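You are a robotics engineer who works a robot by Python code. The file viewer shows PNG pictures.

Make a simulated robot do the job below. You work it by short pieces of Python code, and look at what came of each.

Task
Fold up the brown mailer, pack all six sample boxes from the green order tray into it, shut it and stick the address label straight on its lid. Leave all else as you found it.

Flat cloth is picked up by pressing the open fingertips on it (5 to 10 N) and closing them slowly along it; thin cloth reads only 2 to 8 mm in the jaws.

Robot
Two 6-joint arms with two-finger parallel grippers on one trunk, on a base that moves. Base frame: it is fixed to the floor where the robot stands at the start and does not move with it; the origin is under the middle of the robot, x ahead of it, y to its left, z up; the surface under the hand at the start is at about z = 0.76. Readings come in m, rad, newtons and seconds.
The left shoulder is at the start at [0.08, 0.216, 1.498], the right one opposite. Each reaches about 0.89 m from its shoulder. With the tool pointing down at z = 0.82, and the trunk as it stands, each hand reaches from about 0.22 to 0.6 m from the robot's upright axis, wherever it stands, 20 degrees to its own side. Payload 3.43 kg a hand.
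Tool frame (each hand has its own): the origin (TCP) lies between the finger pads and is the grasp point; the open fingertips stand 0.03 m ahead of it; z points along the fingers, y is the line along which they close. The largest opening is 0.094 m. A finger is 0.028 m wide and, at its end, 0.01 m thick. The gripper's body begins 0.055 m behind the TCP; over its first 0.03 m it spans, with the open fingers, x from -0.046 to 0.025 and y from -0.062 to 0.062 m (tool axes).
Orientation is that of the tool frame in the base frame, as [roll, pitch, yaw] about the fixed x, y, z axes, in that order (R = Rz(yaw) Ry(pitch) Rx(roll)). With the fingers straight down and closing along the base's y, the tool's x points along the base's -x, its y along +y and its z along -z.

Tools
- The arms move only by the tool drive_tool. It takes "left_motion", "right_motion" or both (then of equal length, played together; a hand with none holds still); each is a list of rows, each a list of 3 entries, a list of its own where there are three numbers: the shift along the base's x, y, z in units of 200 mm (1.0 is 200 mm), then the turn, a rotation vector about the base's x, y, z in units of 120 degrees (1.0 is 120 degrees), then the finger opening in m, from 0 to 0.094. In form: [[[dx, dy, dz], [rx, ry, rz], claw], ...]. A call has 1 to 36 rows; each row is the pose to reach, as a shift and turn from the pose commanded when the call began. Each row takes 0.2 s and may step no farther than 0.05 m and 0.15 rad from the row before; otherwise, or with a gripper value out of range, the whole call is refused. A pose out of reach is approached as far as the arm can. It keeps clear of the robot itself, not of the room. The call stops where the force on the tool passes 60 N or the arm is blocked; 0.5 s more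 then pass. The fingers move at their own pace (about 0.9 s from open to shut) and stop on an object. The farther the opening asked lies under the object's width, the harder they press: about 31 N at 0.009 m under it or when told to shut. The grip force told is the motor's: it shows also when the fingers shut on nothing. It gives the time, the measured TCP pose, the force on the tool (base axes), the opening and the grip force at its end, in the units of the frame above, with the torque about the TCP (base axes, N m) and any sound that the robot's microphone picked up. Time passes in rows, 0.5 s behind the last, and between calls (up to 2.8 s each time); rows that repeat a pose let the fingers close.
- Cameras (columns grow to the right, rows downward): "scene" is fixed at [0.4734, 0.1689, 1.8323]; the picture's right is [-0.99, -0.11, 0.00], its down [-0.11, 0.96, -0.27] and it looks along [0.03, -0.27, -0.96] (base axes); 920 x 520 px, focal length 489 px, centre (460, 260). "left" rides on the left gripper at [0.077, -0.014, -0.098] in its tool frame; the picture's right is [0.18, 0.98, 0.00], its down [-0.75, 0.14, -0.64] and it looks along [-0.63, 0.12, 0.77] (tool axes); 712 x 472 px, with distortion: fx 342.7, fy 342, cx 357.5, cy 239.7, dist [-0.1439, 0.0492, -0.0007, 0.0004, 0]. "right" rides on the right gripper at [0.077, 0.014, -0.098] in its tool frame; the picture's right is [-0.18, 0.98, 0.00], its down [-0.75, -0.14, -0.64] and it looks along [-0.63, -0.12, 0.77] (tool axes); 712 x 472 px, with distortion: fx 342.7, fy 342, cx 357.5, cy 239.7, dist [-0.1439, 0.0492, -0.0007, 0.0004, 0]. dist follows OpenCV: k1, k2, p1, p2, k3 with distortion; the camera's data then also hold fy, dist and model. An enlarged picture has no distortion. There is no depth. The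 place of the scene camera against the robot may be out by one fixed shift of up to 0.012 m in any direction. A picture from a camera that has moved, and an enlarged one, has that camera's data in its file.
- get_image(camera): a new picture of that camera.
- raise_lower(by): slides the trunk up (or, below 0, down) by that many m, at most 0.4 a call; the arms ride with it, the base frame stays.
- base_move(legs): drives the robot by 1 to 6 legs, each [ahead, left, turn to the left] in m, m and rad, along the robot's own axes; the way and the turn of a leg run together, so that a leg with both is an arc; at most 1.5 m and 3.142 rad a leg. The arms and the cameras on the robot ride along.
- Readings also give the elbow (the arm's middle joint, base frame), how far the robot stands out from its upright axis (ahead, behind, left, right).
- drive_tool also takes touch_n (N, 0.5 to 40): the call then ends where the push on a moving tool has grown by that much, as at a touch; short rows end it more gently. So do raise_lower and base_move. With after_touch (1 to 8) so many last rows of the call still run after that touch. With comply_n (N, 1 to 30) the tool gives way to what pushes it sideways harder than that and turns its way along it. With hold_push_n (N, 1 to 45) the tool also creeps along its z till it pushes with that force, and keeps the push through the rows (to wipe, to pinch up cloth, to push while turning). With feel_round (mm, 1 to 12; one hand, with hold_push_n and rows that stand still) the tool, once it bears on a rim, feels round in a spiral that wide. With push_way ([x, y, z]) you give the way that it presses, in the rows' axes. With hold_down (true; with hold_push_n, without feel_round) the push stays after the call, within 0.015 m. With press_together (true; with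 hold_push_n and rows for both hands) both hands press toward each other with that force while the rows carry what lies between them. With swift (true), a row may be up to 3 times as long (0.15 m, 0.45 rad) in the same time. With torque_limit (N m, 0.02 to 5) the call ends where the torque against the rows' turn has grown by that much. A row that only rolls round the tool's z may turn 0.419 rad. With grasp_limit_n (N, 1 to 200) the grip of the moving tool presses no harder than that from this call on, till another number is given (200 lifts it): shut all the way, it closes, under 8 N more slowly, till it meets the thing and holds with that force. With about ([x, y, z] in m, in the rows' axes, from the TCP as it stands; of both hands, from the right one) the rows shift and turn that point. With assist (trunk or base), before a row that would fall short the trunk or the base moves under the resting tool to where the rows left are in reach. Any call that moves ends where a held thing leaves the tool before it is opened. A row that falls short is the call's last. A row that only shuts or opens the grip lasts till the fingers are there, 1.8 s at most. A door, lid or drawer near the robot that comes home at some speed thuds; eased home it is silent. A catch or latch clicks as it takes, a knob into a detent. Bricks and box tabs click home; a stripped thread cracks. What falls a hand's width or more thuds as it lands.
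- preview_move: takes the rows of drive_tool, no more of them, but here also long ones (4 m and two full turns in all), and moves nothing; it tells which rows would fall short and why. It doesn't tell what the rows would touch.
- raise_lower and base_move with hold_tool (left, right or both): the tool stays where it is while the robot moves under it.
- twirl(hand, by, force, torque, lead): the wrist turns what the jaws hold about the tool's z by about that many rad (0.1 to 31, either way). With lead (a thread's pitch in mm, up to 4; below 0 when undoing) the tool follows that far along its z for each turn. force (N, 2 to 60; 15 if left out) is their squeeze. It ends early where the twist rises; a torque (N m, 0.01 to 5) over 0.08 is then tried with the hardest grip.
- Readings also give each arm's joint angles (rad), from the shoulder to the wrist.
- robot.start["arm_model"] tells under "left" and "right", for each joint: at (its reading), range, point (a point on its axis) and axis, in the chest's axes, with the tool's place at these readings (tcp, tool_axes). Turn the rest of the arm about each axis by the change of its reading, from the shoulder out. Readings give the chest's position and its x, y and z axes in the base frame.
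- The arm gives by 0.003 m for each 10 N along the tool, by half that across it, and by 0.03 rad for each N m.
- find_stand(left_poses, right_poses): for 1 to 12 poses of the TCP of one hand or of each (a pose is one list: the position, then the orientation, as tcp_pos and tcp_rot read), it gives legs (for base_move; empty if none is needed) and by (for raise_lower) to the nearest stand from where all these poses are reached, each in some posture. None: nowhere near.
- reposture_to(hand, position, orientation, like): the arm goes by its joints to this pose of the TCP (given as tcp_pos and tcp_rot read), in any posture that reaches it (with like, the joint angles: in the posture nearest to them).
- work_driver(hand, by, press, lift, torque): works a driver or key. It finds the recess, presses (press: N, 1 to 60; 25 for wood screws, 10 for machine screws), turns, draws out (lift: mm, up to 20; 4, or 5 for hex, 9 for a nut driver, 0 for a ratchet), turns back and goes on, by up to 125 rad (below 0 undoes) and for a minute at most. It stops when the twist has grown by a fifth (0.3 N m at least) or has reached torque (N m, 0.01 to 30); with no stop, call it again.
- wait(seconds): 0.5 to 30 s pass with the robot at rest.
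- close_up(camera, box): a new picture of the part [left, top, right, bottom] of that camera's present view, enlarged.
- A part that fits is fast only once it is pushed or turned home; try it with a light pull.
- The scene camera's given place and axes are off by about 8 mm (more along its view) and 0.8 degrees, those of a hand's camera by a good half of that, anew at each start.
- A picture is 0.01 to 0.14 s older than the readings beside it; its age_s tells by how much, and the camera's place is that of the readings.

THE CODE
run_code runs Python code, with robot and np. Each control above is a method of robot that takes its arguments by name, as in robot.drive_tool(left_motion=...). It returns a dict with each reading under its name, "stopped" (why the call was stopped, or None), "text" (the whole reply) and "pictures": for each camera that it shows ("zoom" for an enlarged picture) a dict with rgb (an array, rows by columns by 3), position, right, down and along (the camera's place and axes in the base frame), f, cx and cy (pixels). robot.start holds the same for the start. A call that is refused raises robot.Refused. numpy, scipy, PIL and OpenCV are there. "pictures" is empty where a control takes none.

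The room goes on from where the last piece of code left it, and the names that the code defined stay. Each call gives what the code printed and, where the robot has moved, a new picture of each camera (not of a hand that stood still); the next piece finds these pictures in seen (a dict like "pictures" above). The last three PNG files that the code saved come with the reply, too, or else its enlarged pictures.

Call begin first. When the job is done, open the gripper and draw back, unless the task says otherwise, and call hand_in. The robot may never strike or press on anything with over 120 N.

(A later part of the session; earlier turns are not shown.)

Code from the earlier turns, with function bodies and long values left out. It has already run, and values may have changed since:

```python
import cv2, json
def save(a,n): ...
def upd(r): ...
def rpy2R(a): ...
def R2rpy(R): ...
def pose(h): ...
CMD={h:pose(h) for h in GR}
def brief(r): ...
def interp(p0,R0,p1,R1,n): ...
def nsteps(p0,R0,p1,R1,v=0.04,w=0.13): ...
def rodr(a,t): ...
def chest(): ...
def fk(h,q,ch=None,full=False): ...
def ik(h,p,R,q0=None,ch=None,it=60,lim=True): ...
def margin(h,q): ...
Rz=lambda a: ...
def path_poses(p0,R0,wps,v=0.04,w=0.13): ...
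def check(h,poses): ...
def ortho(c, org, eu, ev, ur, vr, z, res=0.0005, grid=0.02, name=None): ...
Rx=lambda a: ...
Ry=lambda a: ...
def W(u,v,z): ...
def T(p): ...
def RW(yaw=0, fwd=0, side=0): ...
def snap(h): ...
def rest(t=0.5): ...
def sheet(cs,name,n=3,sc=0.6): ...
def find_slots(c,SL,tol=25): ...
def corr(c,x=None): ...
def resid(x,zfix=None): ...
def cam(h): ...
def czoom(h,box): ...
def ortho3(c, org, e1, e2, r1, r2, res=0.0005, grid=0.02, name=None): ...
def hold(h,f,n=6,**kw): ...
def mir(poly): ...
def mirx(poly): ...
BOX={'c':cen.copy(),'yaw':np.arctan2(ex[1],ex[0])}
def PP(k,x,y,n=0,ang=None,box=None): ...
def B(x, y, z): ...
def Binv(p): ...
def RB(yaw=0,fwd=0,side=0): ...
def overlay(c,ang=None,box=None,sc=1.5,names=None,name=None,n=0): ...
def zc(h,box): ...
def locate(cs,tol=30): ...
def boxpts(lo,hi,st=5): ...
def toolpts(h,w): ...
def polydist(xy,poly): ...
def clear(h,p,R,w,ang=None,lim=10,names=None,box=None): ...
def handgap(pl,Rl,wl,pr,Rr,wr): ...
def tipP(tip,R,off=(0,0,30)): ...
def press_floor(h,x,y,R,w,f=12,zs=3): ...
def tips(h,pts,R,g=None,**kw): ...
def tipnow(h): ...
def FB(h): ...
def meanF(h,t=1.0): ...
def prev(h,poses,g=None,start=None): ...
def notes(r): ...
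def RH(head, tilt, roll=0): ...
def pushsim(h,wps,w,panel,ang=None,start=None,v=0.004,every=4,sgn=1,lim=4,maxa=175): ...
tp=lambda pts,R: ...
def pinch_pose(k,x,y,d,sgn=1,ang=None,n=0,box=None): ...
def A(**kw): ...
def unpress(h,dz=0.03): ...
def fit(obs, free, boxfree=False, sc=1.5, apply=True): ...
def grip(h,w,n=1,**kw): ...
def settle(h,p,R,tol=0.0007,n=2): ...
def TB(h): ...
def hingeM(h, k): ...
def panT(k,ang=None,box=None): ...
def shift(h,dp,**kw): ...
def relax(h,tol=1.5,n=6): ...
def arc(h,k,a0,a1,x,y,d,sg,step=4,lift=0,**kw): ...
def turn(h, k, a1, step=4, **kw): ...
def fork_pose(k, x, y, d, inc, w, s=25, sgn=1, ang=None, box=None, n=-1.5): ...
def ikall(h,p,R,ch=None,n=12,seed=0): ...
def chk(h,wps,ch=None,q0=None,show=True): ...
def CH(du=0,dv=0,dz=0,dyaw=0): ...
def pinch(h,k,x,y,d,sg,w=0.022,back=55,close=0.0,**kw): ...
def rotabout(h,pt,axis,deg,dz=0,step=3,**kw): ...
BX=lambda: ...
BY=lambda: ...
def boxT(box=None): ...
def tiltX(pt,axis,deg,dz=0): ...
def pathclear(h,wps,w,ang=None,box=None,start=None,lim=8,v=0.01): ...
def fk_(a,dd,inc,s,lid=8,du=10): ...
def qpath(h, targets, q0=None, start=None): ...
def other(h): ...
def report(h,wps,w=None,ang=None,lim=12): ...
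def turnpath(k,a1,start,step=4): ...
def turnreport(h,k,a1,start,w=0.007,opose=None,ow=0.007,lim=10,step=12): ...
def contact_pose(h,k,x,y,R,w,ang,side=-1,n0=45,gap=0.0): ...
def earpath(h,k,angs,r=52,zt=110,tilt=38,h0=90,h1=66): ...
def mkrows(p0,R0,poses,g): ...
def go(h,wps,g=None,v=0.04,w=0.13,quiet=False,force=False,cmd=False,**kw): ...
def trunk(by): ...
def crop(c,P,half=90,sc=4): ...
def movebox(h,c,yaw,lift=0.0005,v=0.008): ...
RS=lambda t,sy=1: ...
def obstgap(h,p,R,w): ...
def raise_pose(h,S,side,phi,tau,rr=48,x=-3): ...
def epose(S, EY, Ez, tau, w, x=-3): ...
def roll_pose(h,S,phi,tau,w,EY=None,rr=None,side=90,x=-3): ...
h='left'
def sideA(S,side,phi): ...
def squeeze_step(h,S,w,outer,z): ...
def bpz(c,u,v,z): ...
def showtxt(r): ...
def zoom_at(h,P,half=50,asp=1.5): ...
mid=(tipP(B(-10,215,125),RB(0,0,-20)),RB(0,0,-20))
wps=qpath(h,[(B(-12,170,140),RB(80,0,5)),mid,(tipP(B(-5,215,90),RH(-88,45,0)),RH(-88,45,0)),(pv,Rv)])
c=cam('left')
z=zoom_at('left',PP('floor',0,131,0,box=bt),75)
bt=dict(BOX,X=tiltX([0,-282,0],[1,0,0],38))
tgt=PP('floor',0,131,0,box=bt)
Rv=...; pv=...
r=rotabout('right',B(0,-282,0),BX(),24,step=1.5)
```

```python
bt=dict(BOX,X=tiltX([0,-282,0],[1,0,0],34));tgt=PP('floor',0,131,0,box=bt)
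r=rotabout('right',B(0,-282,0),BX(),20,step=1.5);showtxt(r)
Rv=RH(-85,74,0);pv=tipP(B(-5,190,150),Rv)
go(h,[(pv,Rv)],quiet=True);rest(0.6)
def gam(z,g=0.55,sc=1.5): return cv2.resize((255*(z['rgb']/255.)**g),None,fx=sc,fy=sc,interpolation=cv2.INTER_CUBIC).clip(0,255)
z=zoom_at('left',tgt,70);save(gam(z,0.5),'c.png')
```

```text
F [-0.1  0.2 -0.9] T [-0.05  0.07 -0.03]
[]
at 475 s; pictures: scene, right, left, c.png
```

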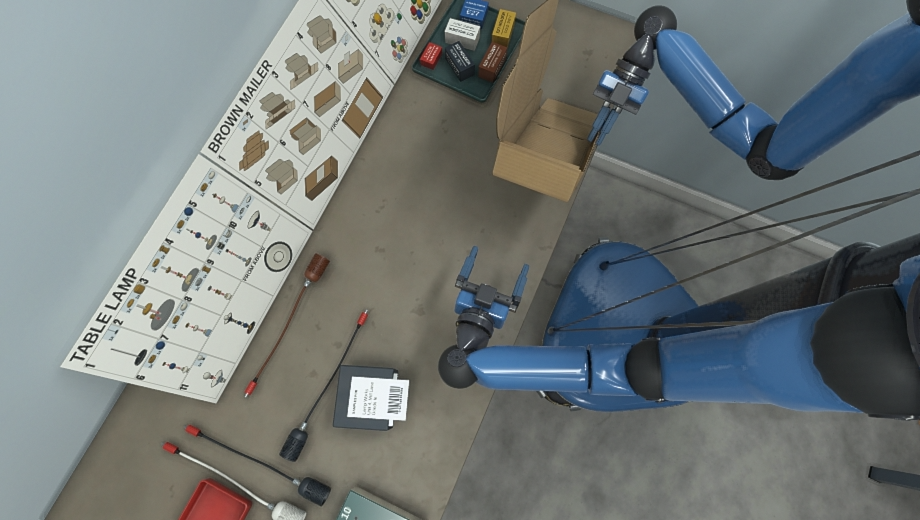

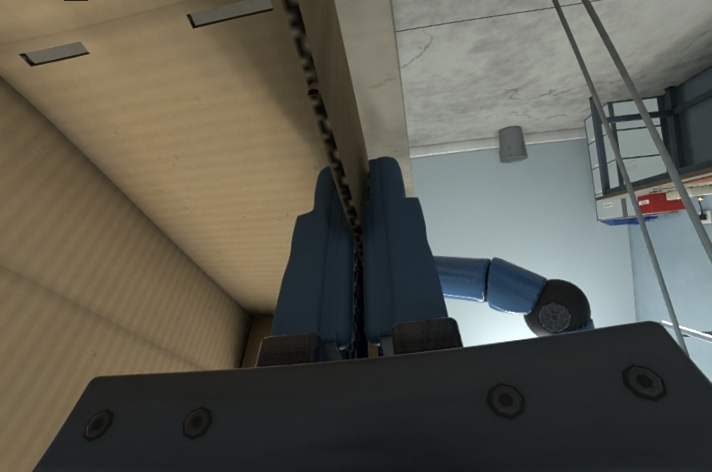

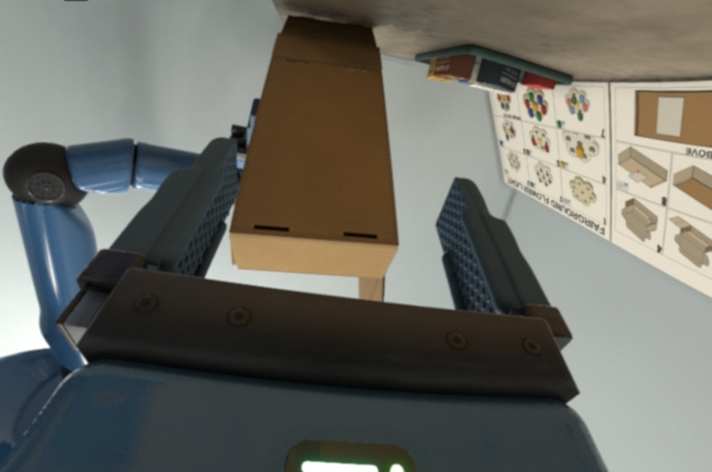

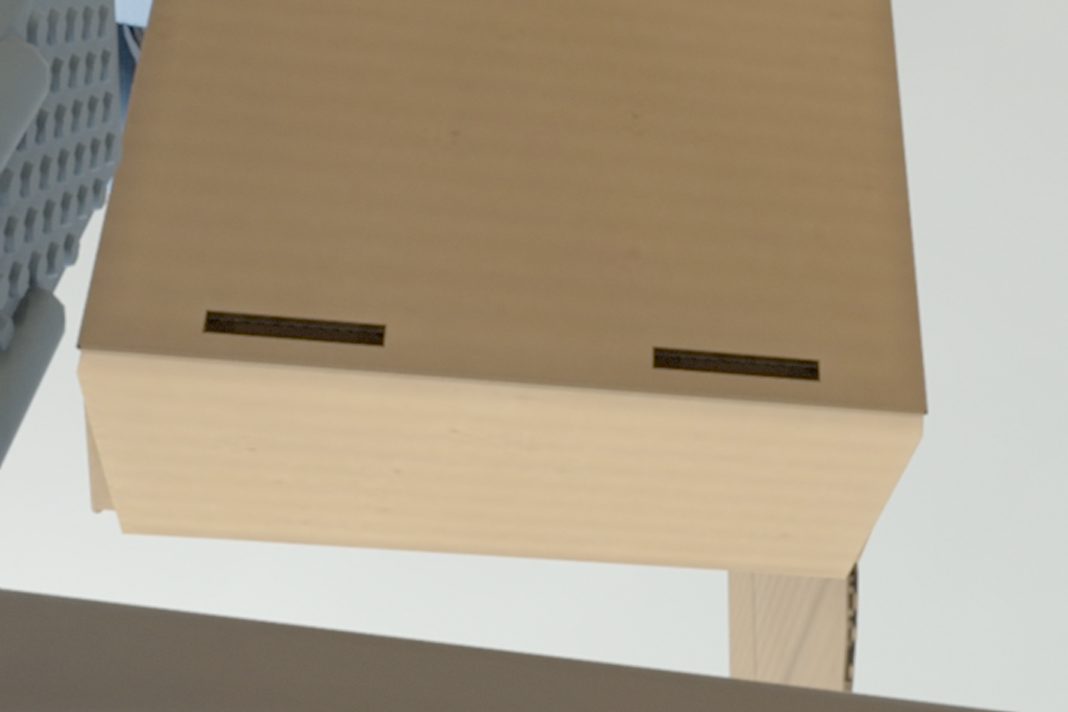

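```python
pv=tipP(B(-5,120,200),Rv);print(clear(h,pv,Rv,0.094,box=bt,lim=25))
go(h,[(pv,Rv)],v=0.02,quiet=True);rest(0.6)
c=cam('left');g=c['rgb'][...,0].astype(float)
save(c['rgb'],'a.png')
ims=[]
for x in (-39,39):
    z=zoom_at('left',PP('floor',x-3,131,-3,box=bt),40);a=z['rgb'].astype(float)
    ims.append(np.clip(255*(a/70)**0.7,0,255))
save(np.vstack(ims),'c.png')
```

```text
{}
at 477 s; pictures: scene, left, a.png, c.png
```

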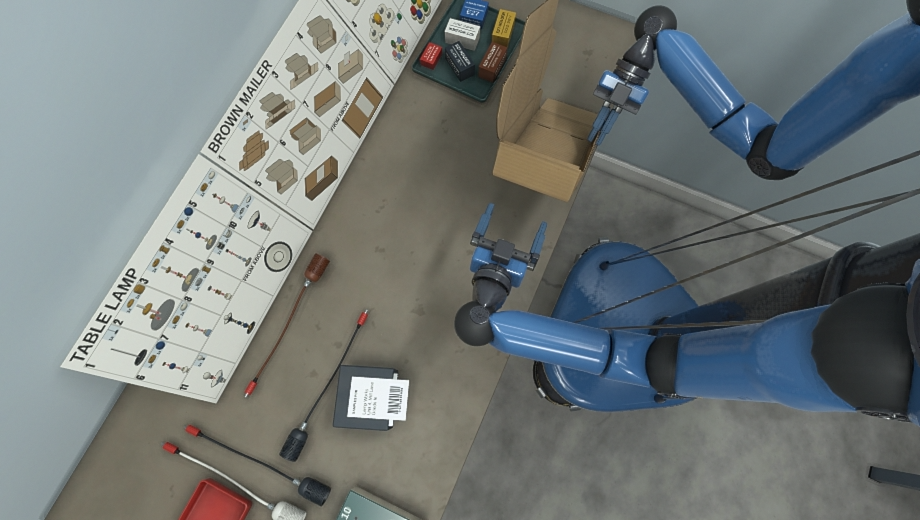

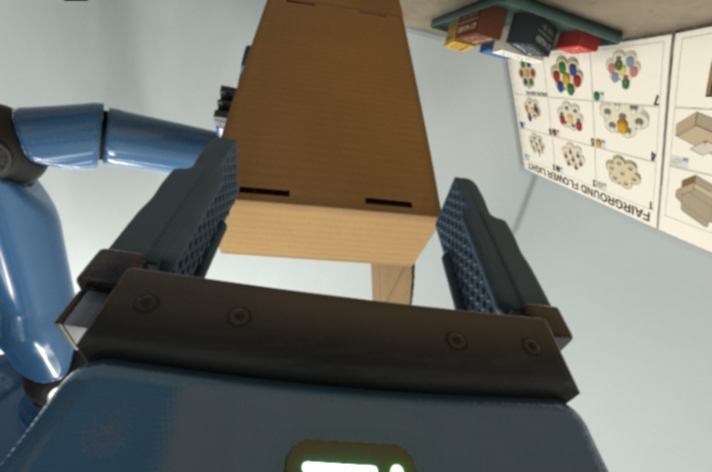

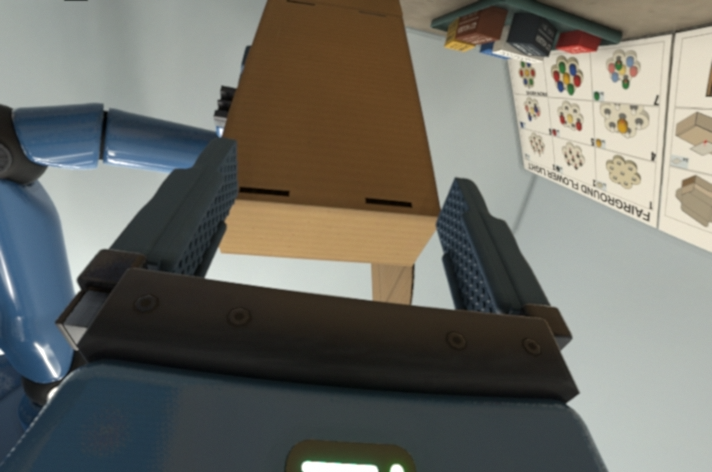

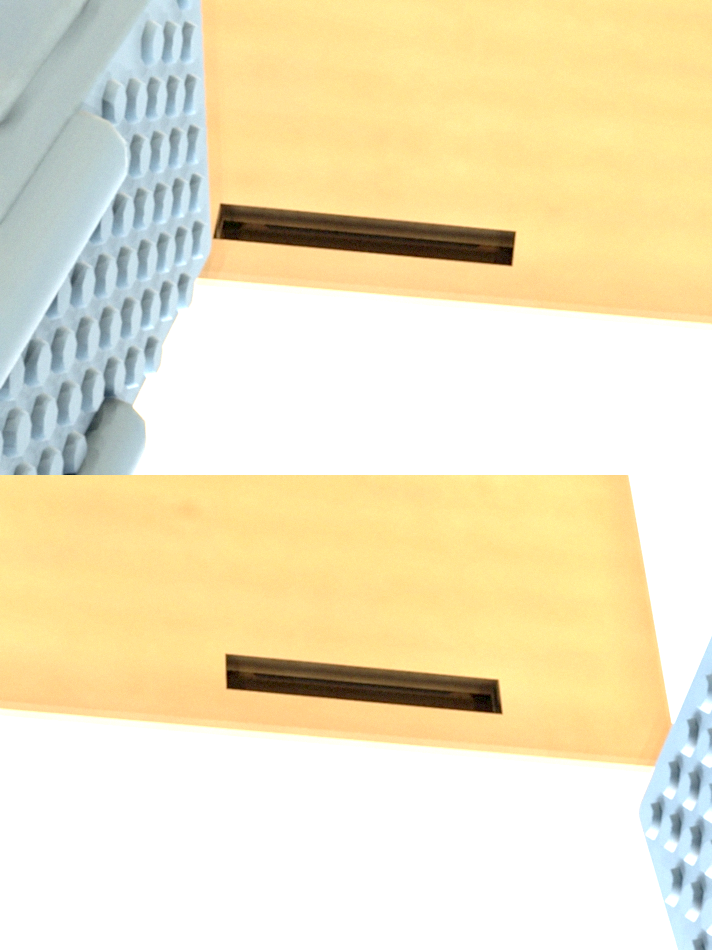

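```python
for hd,tilt,tip in ((-80,92,(0,95,150)),(-72,92,(20,95,150)),(-65,92,(30,95,150))):
    Rv=RH(hd,tilt,0);pv=tipP(B(*tip),Rv);cpos=pv+Rv@np.array([0.077,-0.014,-0.098]);dv=tgt-cpos
    t=prev(h,[(pv,Rv)]);print(hd,t[:80],np.degrees(np.arctan2(dv[2],np.hypot(*dv[:2]))),np.linalg.norm(dv),clear(h,pv,Rv,0.094,box=bt,lim=25),obstgap(h,pv,Rv,0.094))
    if 'every row' in t: break
go(h,[(pv,Rv)],v=0.02,w=0.06,quiet=True);rest(0.6)
ims=[]
for x in (-39,39):
    z=zoom_at('left',PP('floor',x-3,131,-3,box=bt),38);a=z['rgb'].astype(float)
    a=cv2.resize(a[137:337,156:556],None,fx=3,fy=3,interpolation=cv2.INTER_CUBIC).clip(0,255)
    ims.append(np.clip(255*(a/70)**0.7,0,255))
save(np.vstack(ims),'c.png')
```

```text
-80 every row is in reach 45.770697383039874 0.22868744917040212 {} 136.3109107554931
at 479 s; pictures: scene, left, c.png
```

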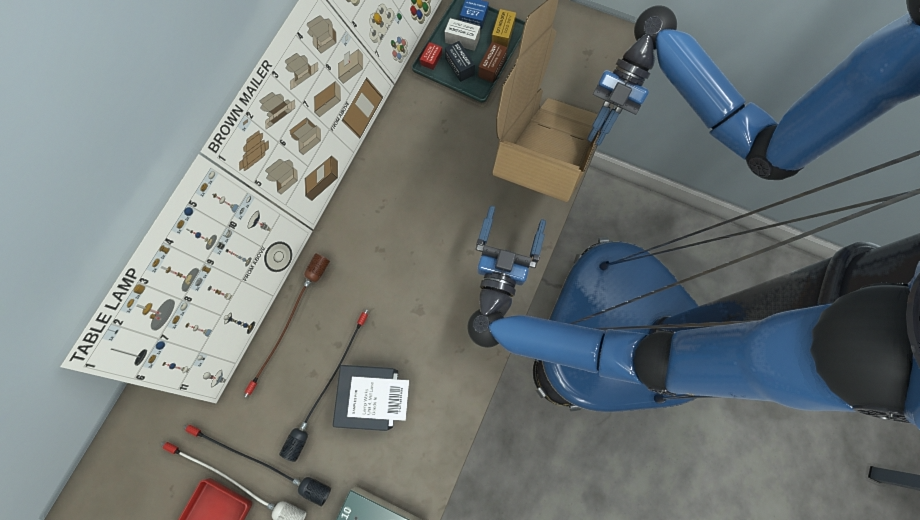

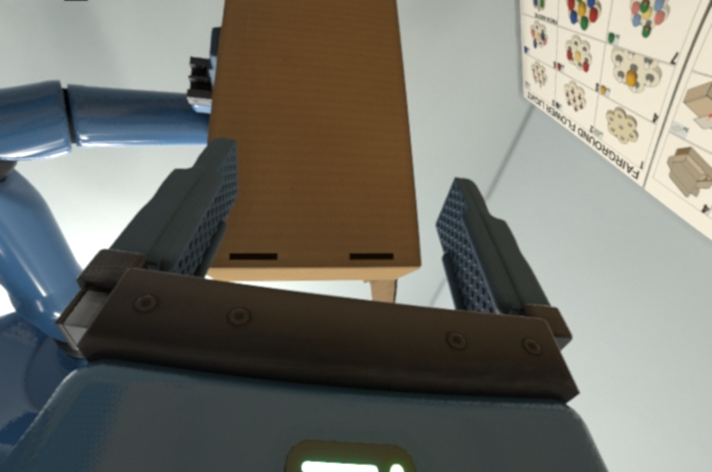

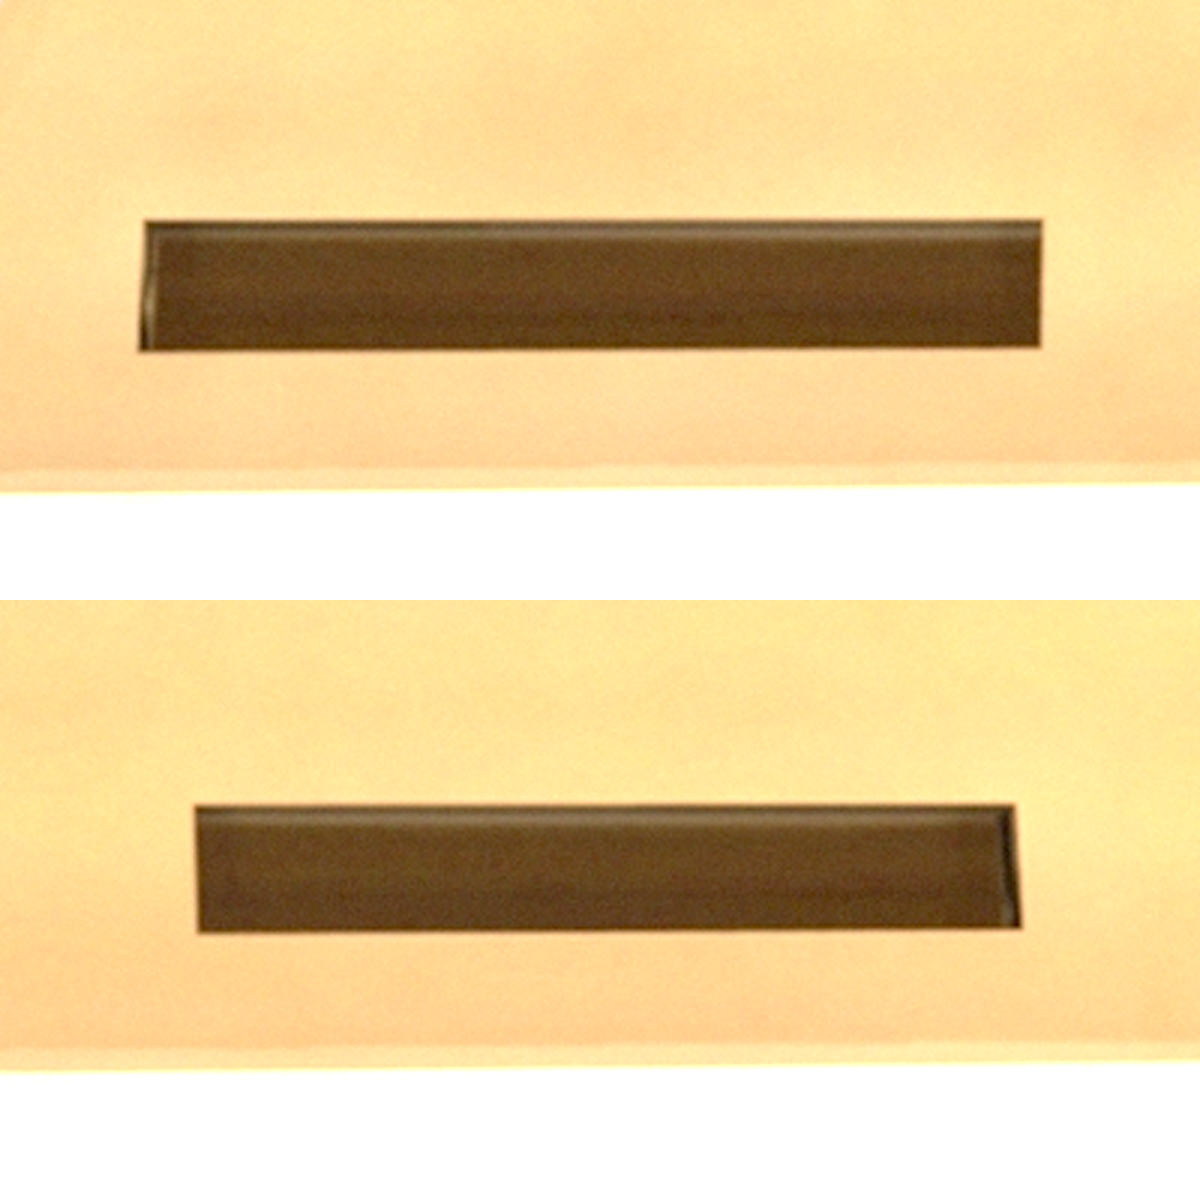

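```python
HN=0.0
go(h,[(tipP(B(-5,215,150),RH(-85,60,0)),RH(-85,60,0))],quiet=True)
r=rotabout('right',B(0,-282,0),BX(),-34,step=1.5);showtxt(r)
R=RS(0)
wps=qpath(h,[(tipP(B(-10,215,125),RB(0,0,-20)),RB(0,0,-20)),(tipP(B(-3,133,95),R),R)]);report(h,wps,0.034,lim=15)
go(h,wps,g=0.034,quiet=True);settle(h,*wps[-1]);rest(0.5)
overlay(cam('left'),name='a.png');z=zc('scene',[420,100,620,330]);overlay(z,name='b.png');
```

```text
F [-0.3  0.3 -0.2] T [ 0.08 -0.03  0.02]
[]
left clear {} handgap 140 zmin 95 every row is in reach
at 494 s; pictures: scene, right, left, a.png, b.png
```

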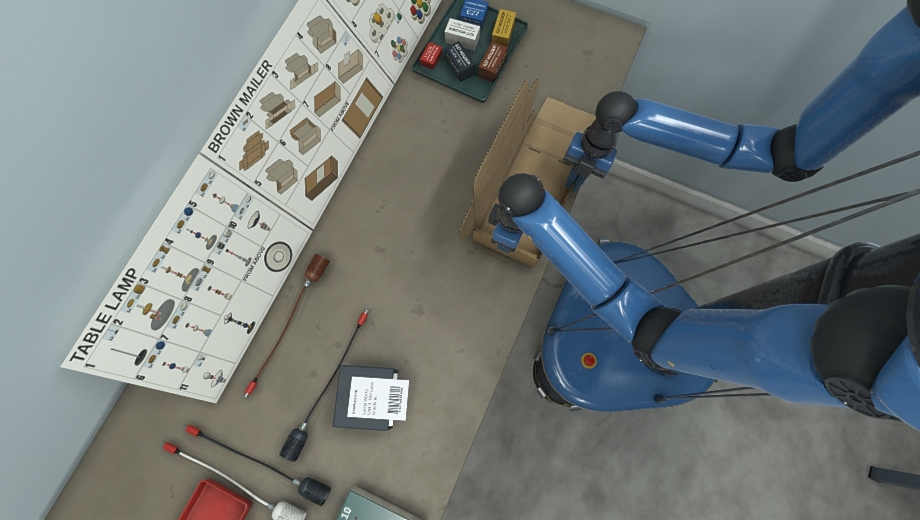

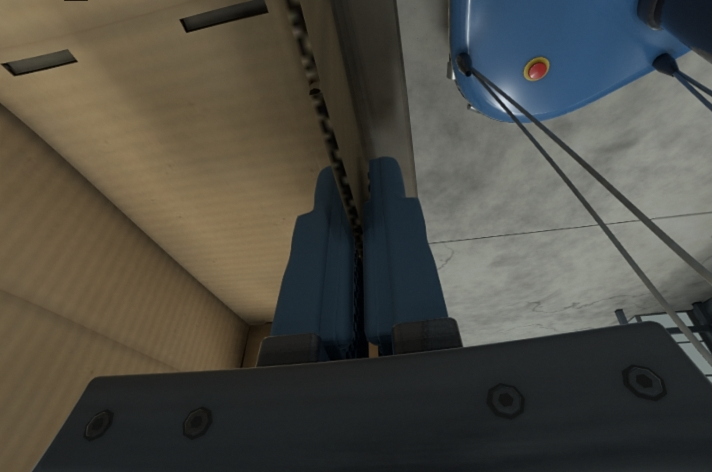

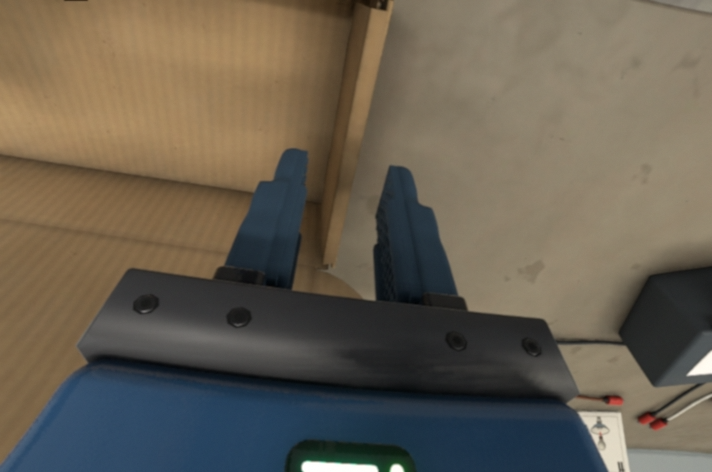

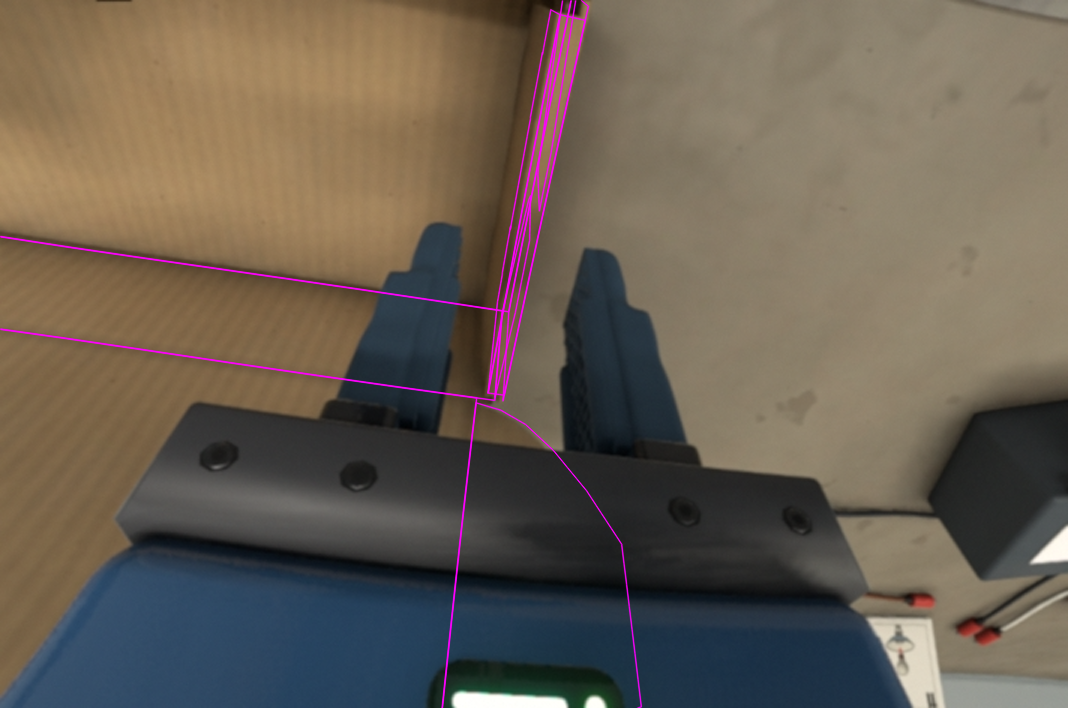

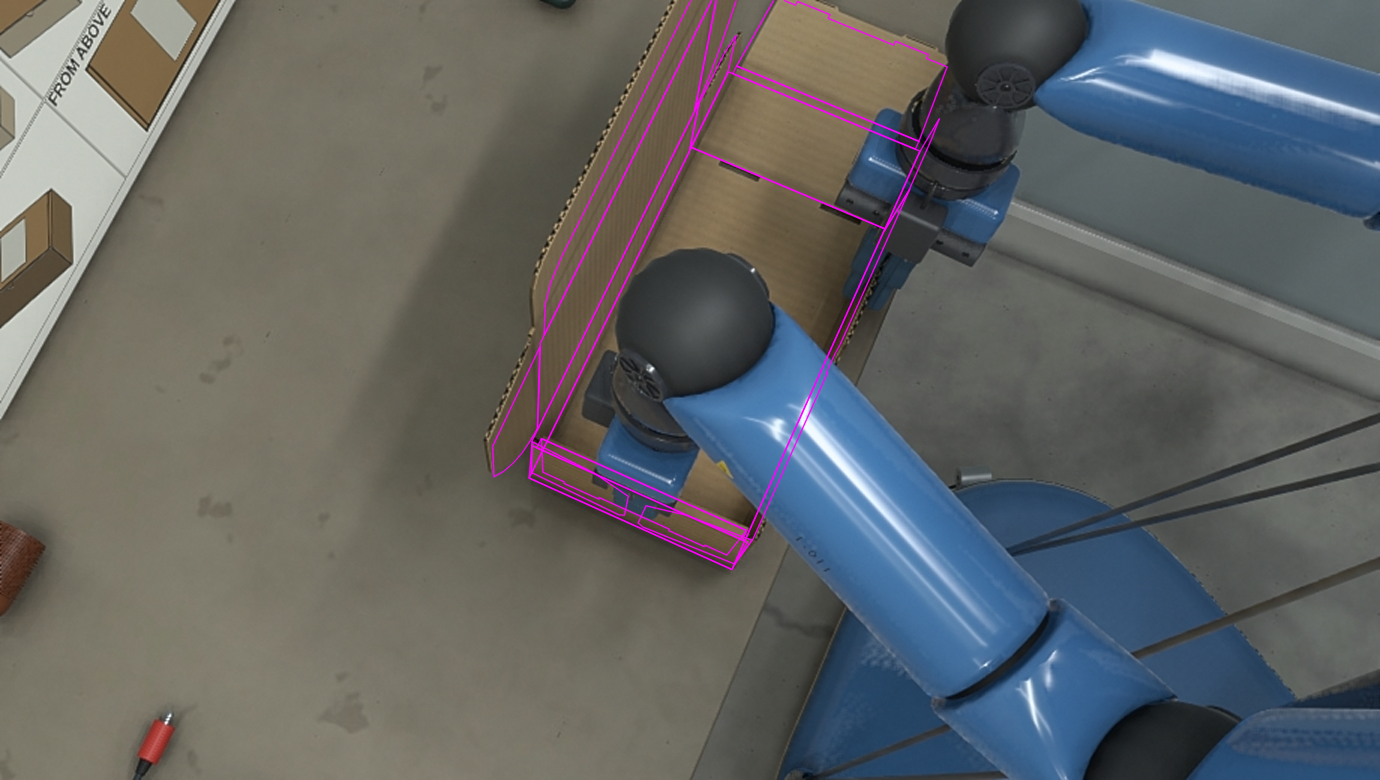

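```python
P=(tipP(B(-3,134,43.5),R),R)
go(h,[P],v=0.01,quiet=True);settle(h,*P);CMD[h]=pose(h)
r=grip(h,0.0,n=6);showtxt(r);r=rest(1.5);showtxt(r);print(r['left_gripper_width'],r['left_grasp_force'],FB(h).round(1),TB(h).round(2),tipnow(h).round(1),FB('right').round(1))
z=zc('left',[200,0,560,240]);save(z['rgb'],'a.png')
```

```text
[]
[]
0.0098 30.7 [-0.1  0.4  0.1] [ 0.11 -0.02 -0.08] [ -2.1 133.8  43.8] [ 0.3 -0.4 -0. ]
at 500 s; pictures: scene, left, a.png
```

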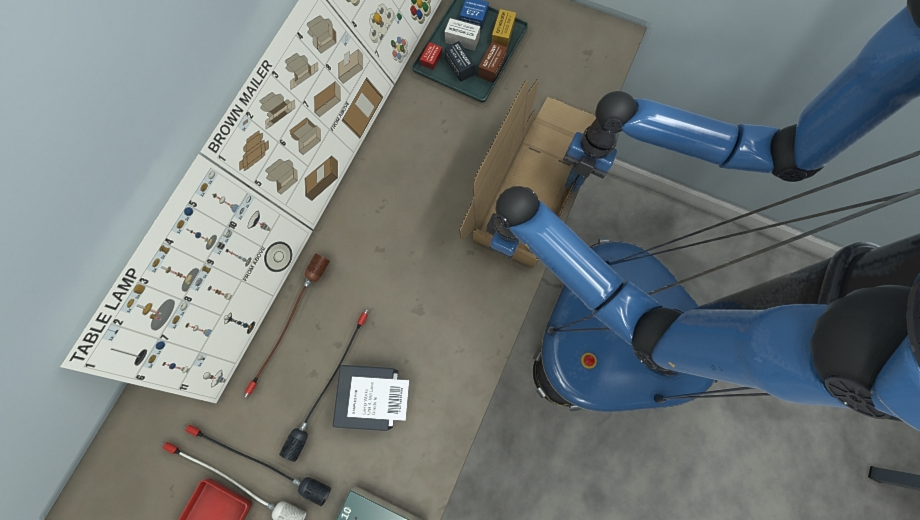

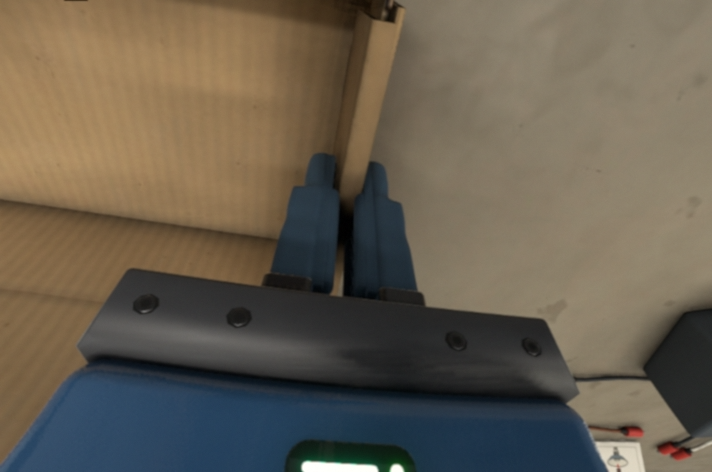

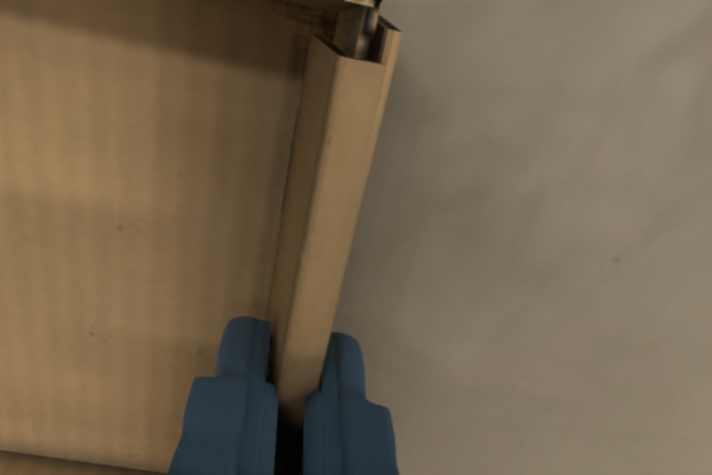

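```python
grip(h,0.03);shift(h,[0,0,0.05],v=0.02)
Rb=RS(32);Rp=RB(0,0,35)
def lead(R,w,dirv,zmax=None):
    pts=np.vstack([toolpts('left',w)[a] for a in ('f+','f-')])@R.T-R[:,2]*0.03
    i=np.argmax(pts@dirv);return pts[i]*1000
ob=lead(Rb,0,-BY());op=lead(Rp,0,BY());print(ob@BY(),ob[2],op@BY(),op[2])
PB=(tipP(B(-3,139-ob@BY()+3,17),Rb),Rb)
wl=[(tipP(B(-3,175,95),RS(15)),RS(15)),(tipP(B(-3,175,25),Rb),Rb),PB]
report('left',wl,0.0,lim=8);go('left',wl[:2],g=0.0,quiet=True);go('left',wl[2:],v=0.008,quiet=True);settle('left',*PB)
grip('right',0.024);p,R=pose('right');go('right',[(p-R[:,2]*0.062,R)],v=0.015,quiet=True)
PPu=(tipP(B(-3,122-op@BY()-6,12.5),Rp),Rp)
wr=[(tipP(B(-45,-60,105),RB(50,5,20)),RB(50,5,20)),(tipP(B(-5,20,85),RB(0,0,30)),RB(0,0,30)),(tipP(B(-3,85,30),Rp),Rp),PPu]
report('right',wr,0.0,lim=12);print(handgap(*pose('left'),0,PPu[0]+BY()*0.018,Rp,0))
```

```text
-8.480480961564261 5.2991926423320495 8.191520442889917 5.735764363510459
left clear {'f-/eBL': 3.1, 'f-/eFL': 1.8, 'f-/sideL': 2.0} handgap 203 zmin 12 every row is in reach
right clear {'f+/floor': 9.5, 'f-/table': 6.8, 'f-/floor': 3.8} handgap 25 zmin 7 every row is in reach
8.203400889646176
at 508 s; pictures: scene, right, left
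```

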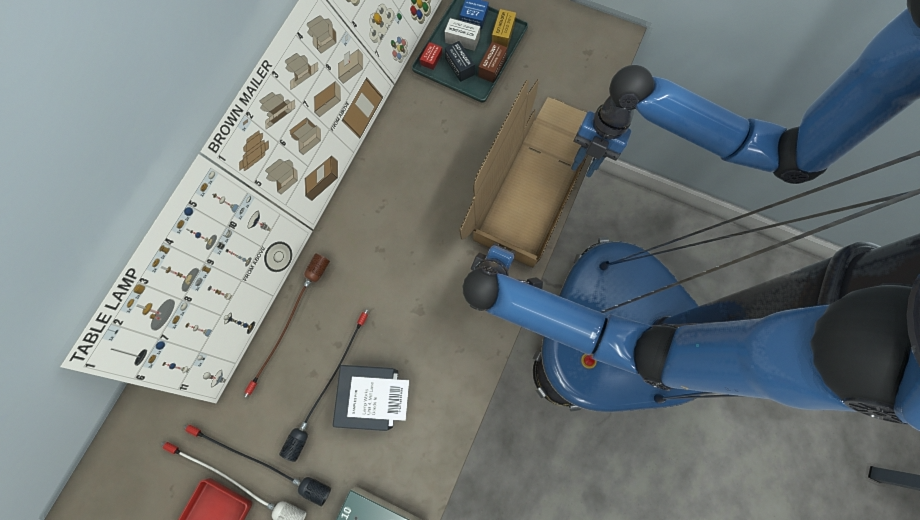

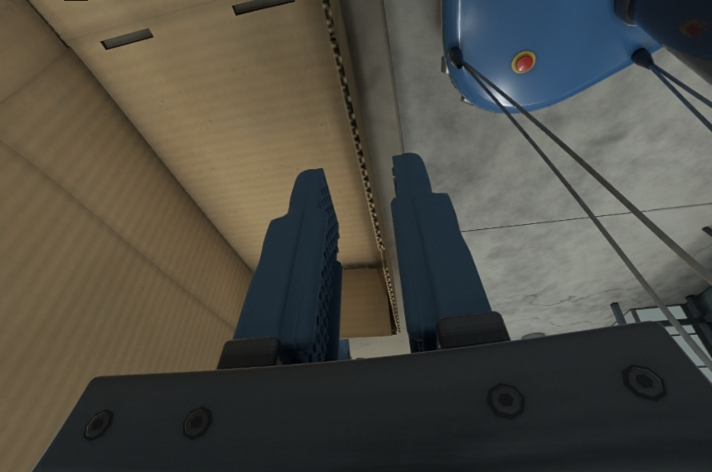

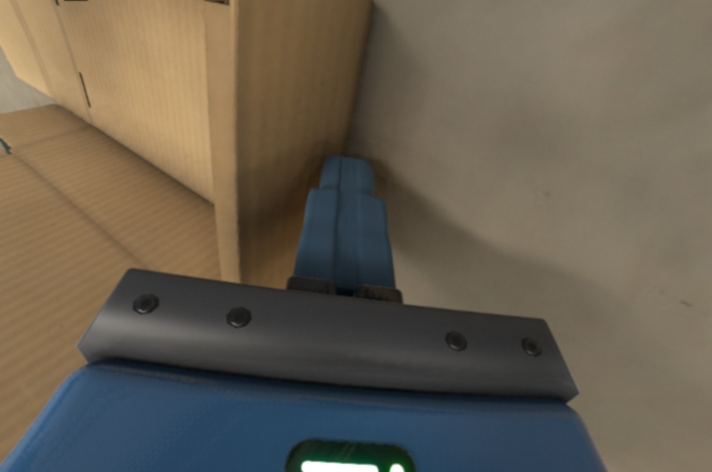

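```python
go('right',wr[:3],g=0.0,quiet=True);go('right',wr[3:],v=0.008,quiet=True);settle('right',*PPu);CMD['right']=pose('right')
print(prev('right',[(PPu[0]+BY()*0.022,Rp)]))
def creep(h,dirv,step,n,fmax,stopword='click'):
    for i in range(n):
        p,R=CMD[h];r=go(h,[(p+np.array(dirv)*step,R)],v=0.001,cmd=True,quiet=True);r2=rest(0.5);notes(r2)
        F=FB(h);print(i,tipnow(h).round(1),F.round(1),'| other',tipnow(other(h)).round(1),FB(other(h)).round(1))
        if r['stopped'] or stopword in r['text'] or stopword in r2['text'] or np.linalg.norm(F)>fmax: break
creep('right',BY(),0.002,14,22)
z=zoom_at('right',B(0,128,10),90);save(gam(z,0.7),'a.png')
```

```text
every row is in reach
0 [ -2.4 109.8  11.6] [-0.2  0.2  0.4] | other [ -4.8 149.6  16.9] [ 0.  -0.  -0.3]
1 [ -3.6 112.3  11.2] [ 0.3 -0.4 -0.1] | other [ -4.7 149.5  16.9] [-0.3 -0.   0.2]
2 [ -2.  113.1  11.4] [ 0.3 -0.3  0.5] | other [ -4.8 149.6  16.9] [0.1 0.4 0.3]
3 [ -1.  115.5   9.9] [-0.5 -0.3 -0.2] | other [ -4.8 149.6  16.9] [0.2 0.4 0. ]
4 [ -2.  116.   11.1] [ 0.8 -1.   0.5] | other [ -4.9 149.7  16.9] [-0.5  0.6  0.1]
5 [ -1.8 117.5  10.6] [ 1.7 -4.1  0.7] | other [ -4.2 149.8  15.8] [-1.8  2.8 -0.1]
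6 [ -2.8 120.5  12.2] [ 0.6 -5.1  2. ] | other [ -4.1 150.2  15.8] [-0.7  4.7 -0.4]
7 [ -3.2 121.1  11. ] [ 1.4 -5.9  1.3] | other [ -4.  150.6  15.9] [-1.2  4.8  0.3]
8 [ -2.8 123.6  12.1] [ 1.4 -5.7  1.4] | other [ -3.9 151.2  16. ] [-1.3  5.8  0.5]
9 [ -2.5 125.4  12.3] [ 0.8 -7.4  3.4] | other [ -3.7 151.5  15.9] [-0.8  6.8 -0.3]
10 [ -1.7 126.8  11. ] [ 0.5 -7.4  3.2] | other [ -3.7 151.5  15.9] [-0.4  6.6  0. ]
11 [ -3.2 128.   11.6] [-0.7 -8.7  3.4] | other [ -3.4 151.7  15.9] [-0.3  7.6 -0.3]
12 [ -2.  129.6  12.1] [  0.2 -10.    1.5] | other [ -3.3 152.7  16.2] [-0.6  9.2 -0.2]
13 [ -2.2 131.2  11.8] [  0.6 -13.3   1.5] | other [ -4.1 154.5  15.8] [-0.5 12.2 -0.1]
at 530 s; pictures: scene, right, left, a.png
```

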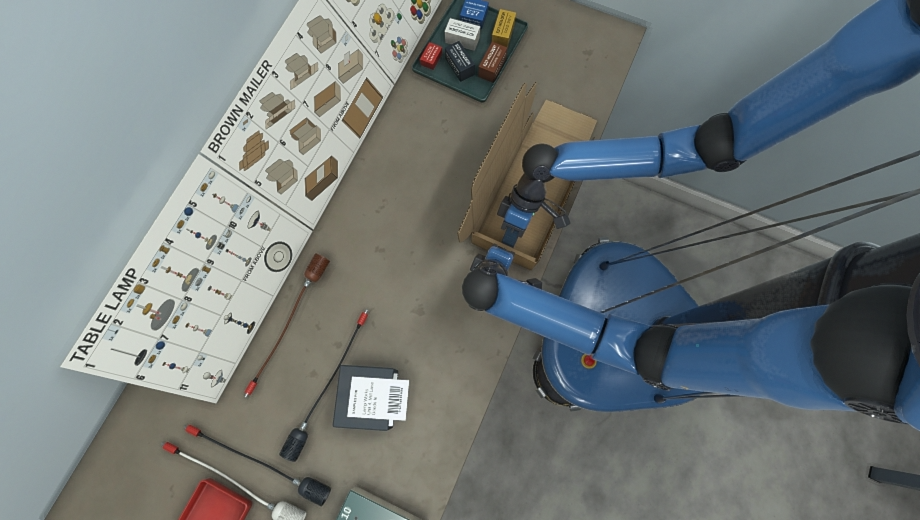

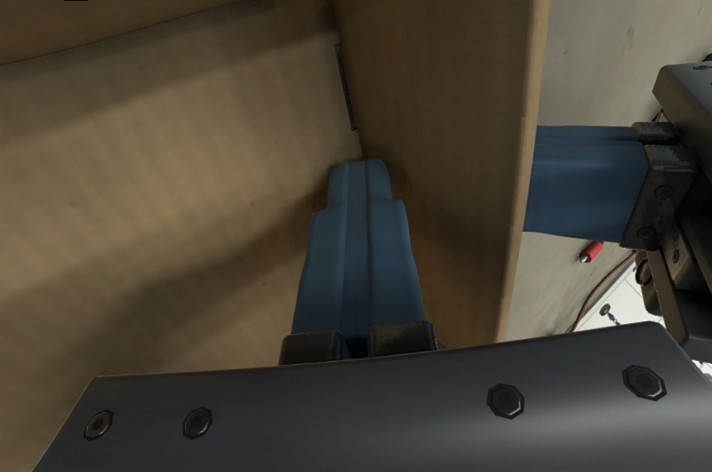

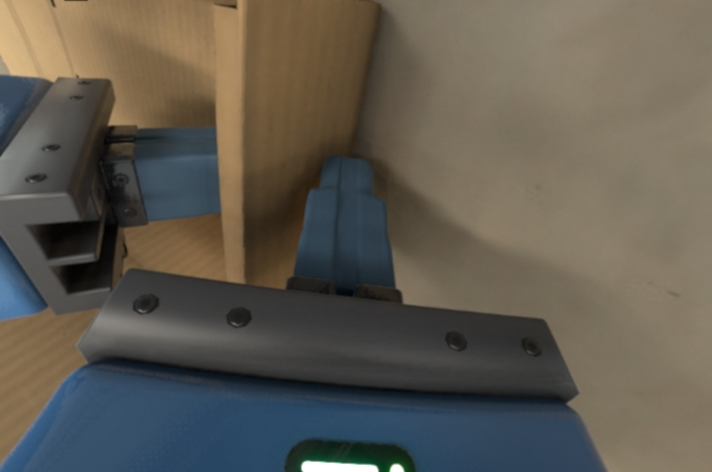

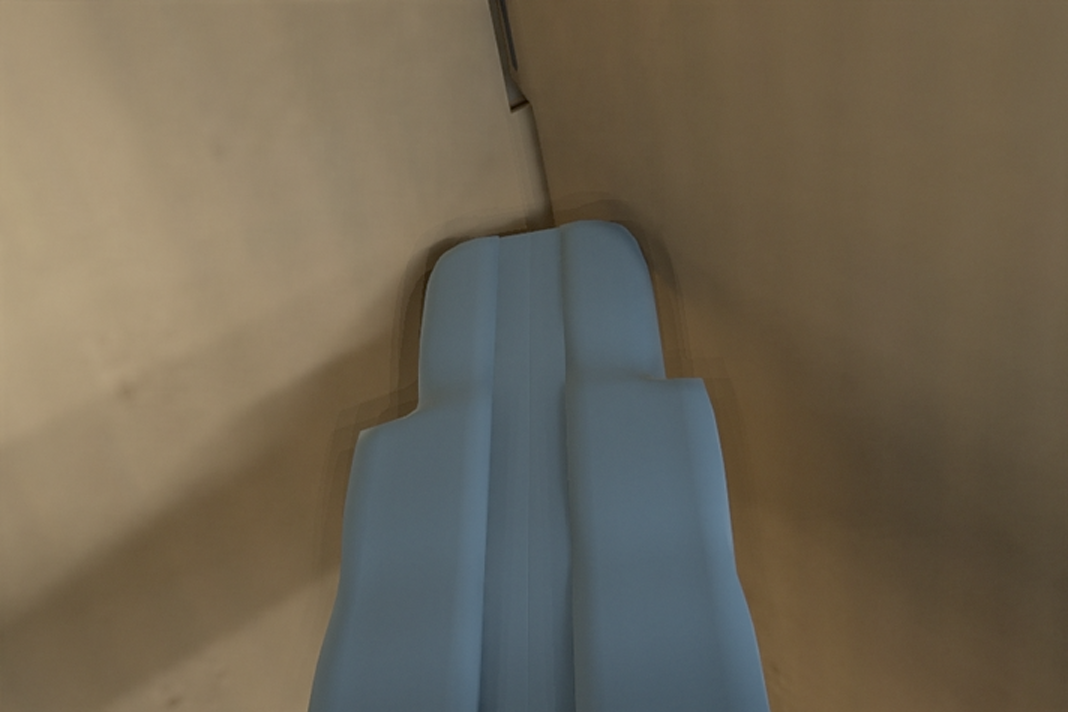

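```python
p,R=CMD['right'];r=go('right',[(p-BY()*0.02,R)],v=0.003,cmd=True,quiet=True);showtxt(r)
r=go('right',[(tipP(B(0,75,50),RB(0,0,30)),RB(0,0,30))],g=0.06,quiet=True,v=0.02);r=rest(3);showtxt(r)
z=zoom_at('right',B(0,131,3),110);save(gam(z,0.7),'a.png')
z=zoom_at('right',B(-39,133,3),45);save(gam(z,0.6),'b.png')
z=zoom_at('right',B(39,133,3),40);save(gam(z,0.6),'c.png')
```

```text
[]
[]
at 535 s; pictures: scene, right, left, a.png, b.png, c.png
```

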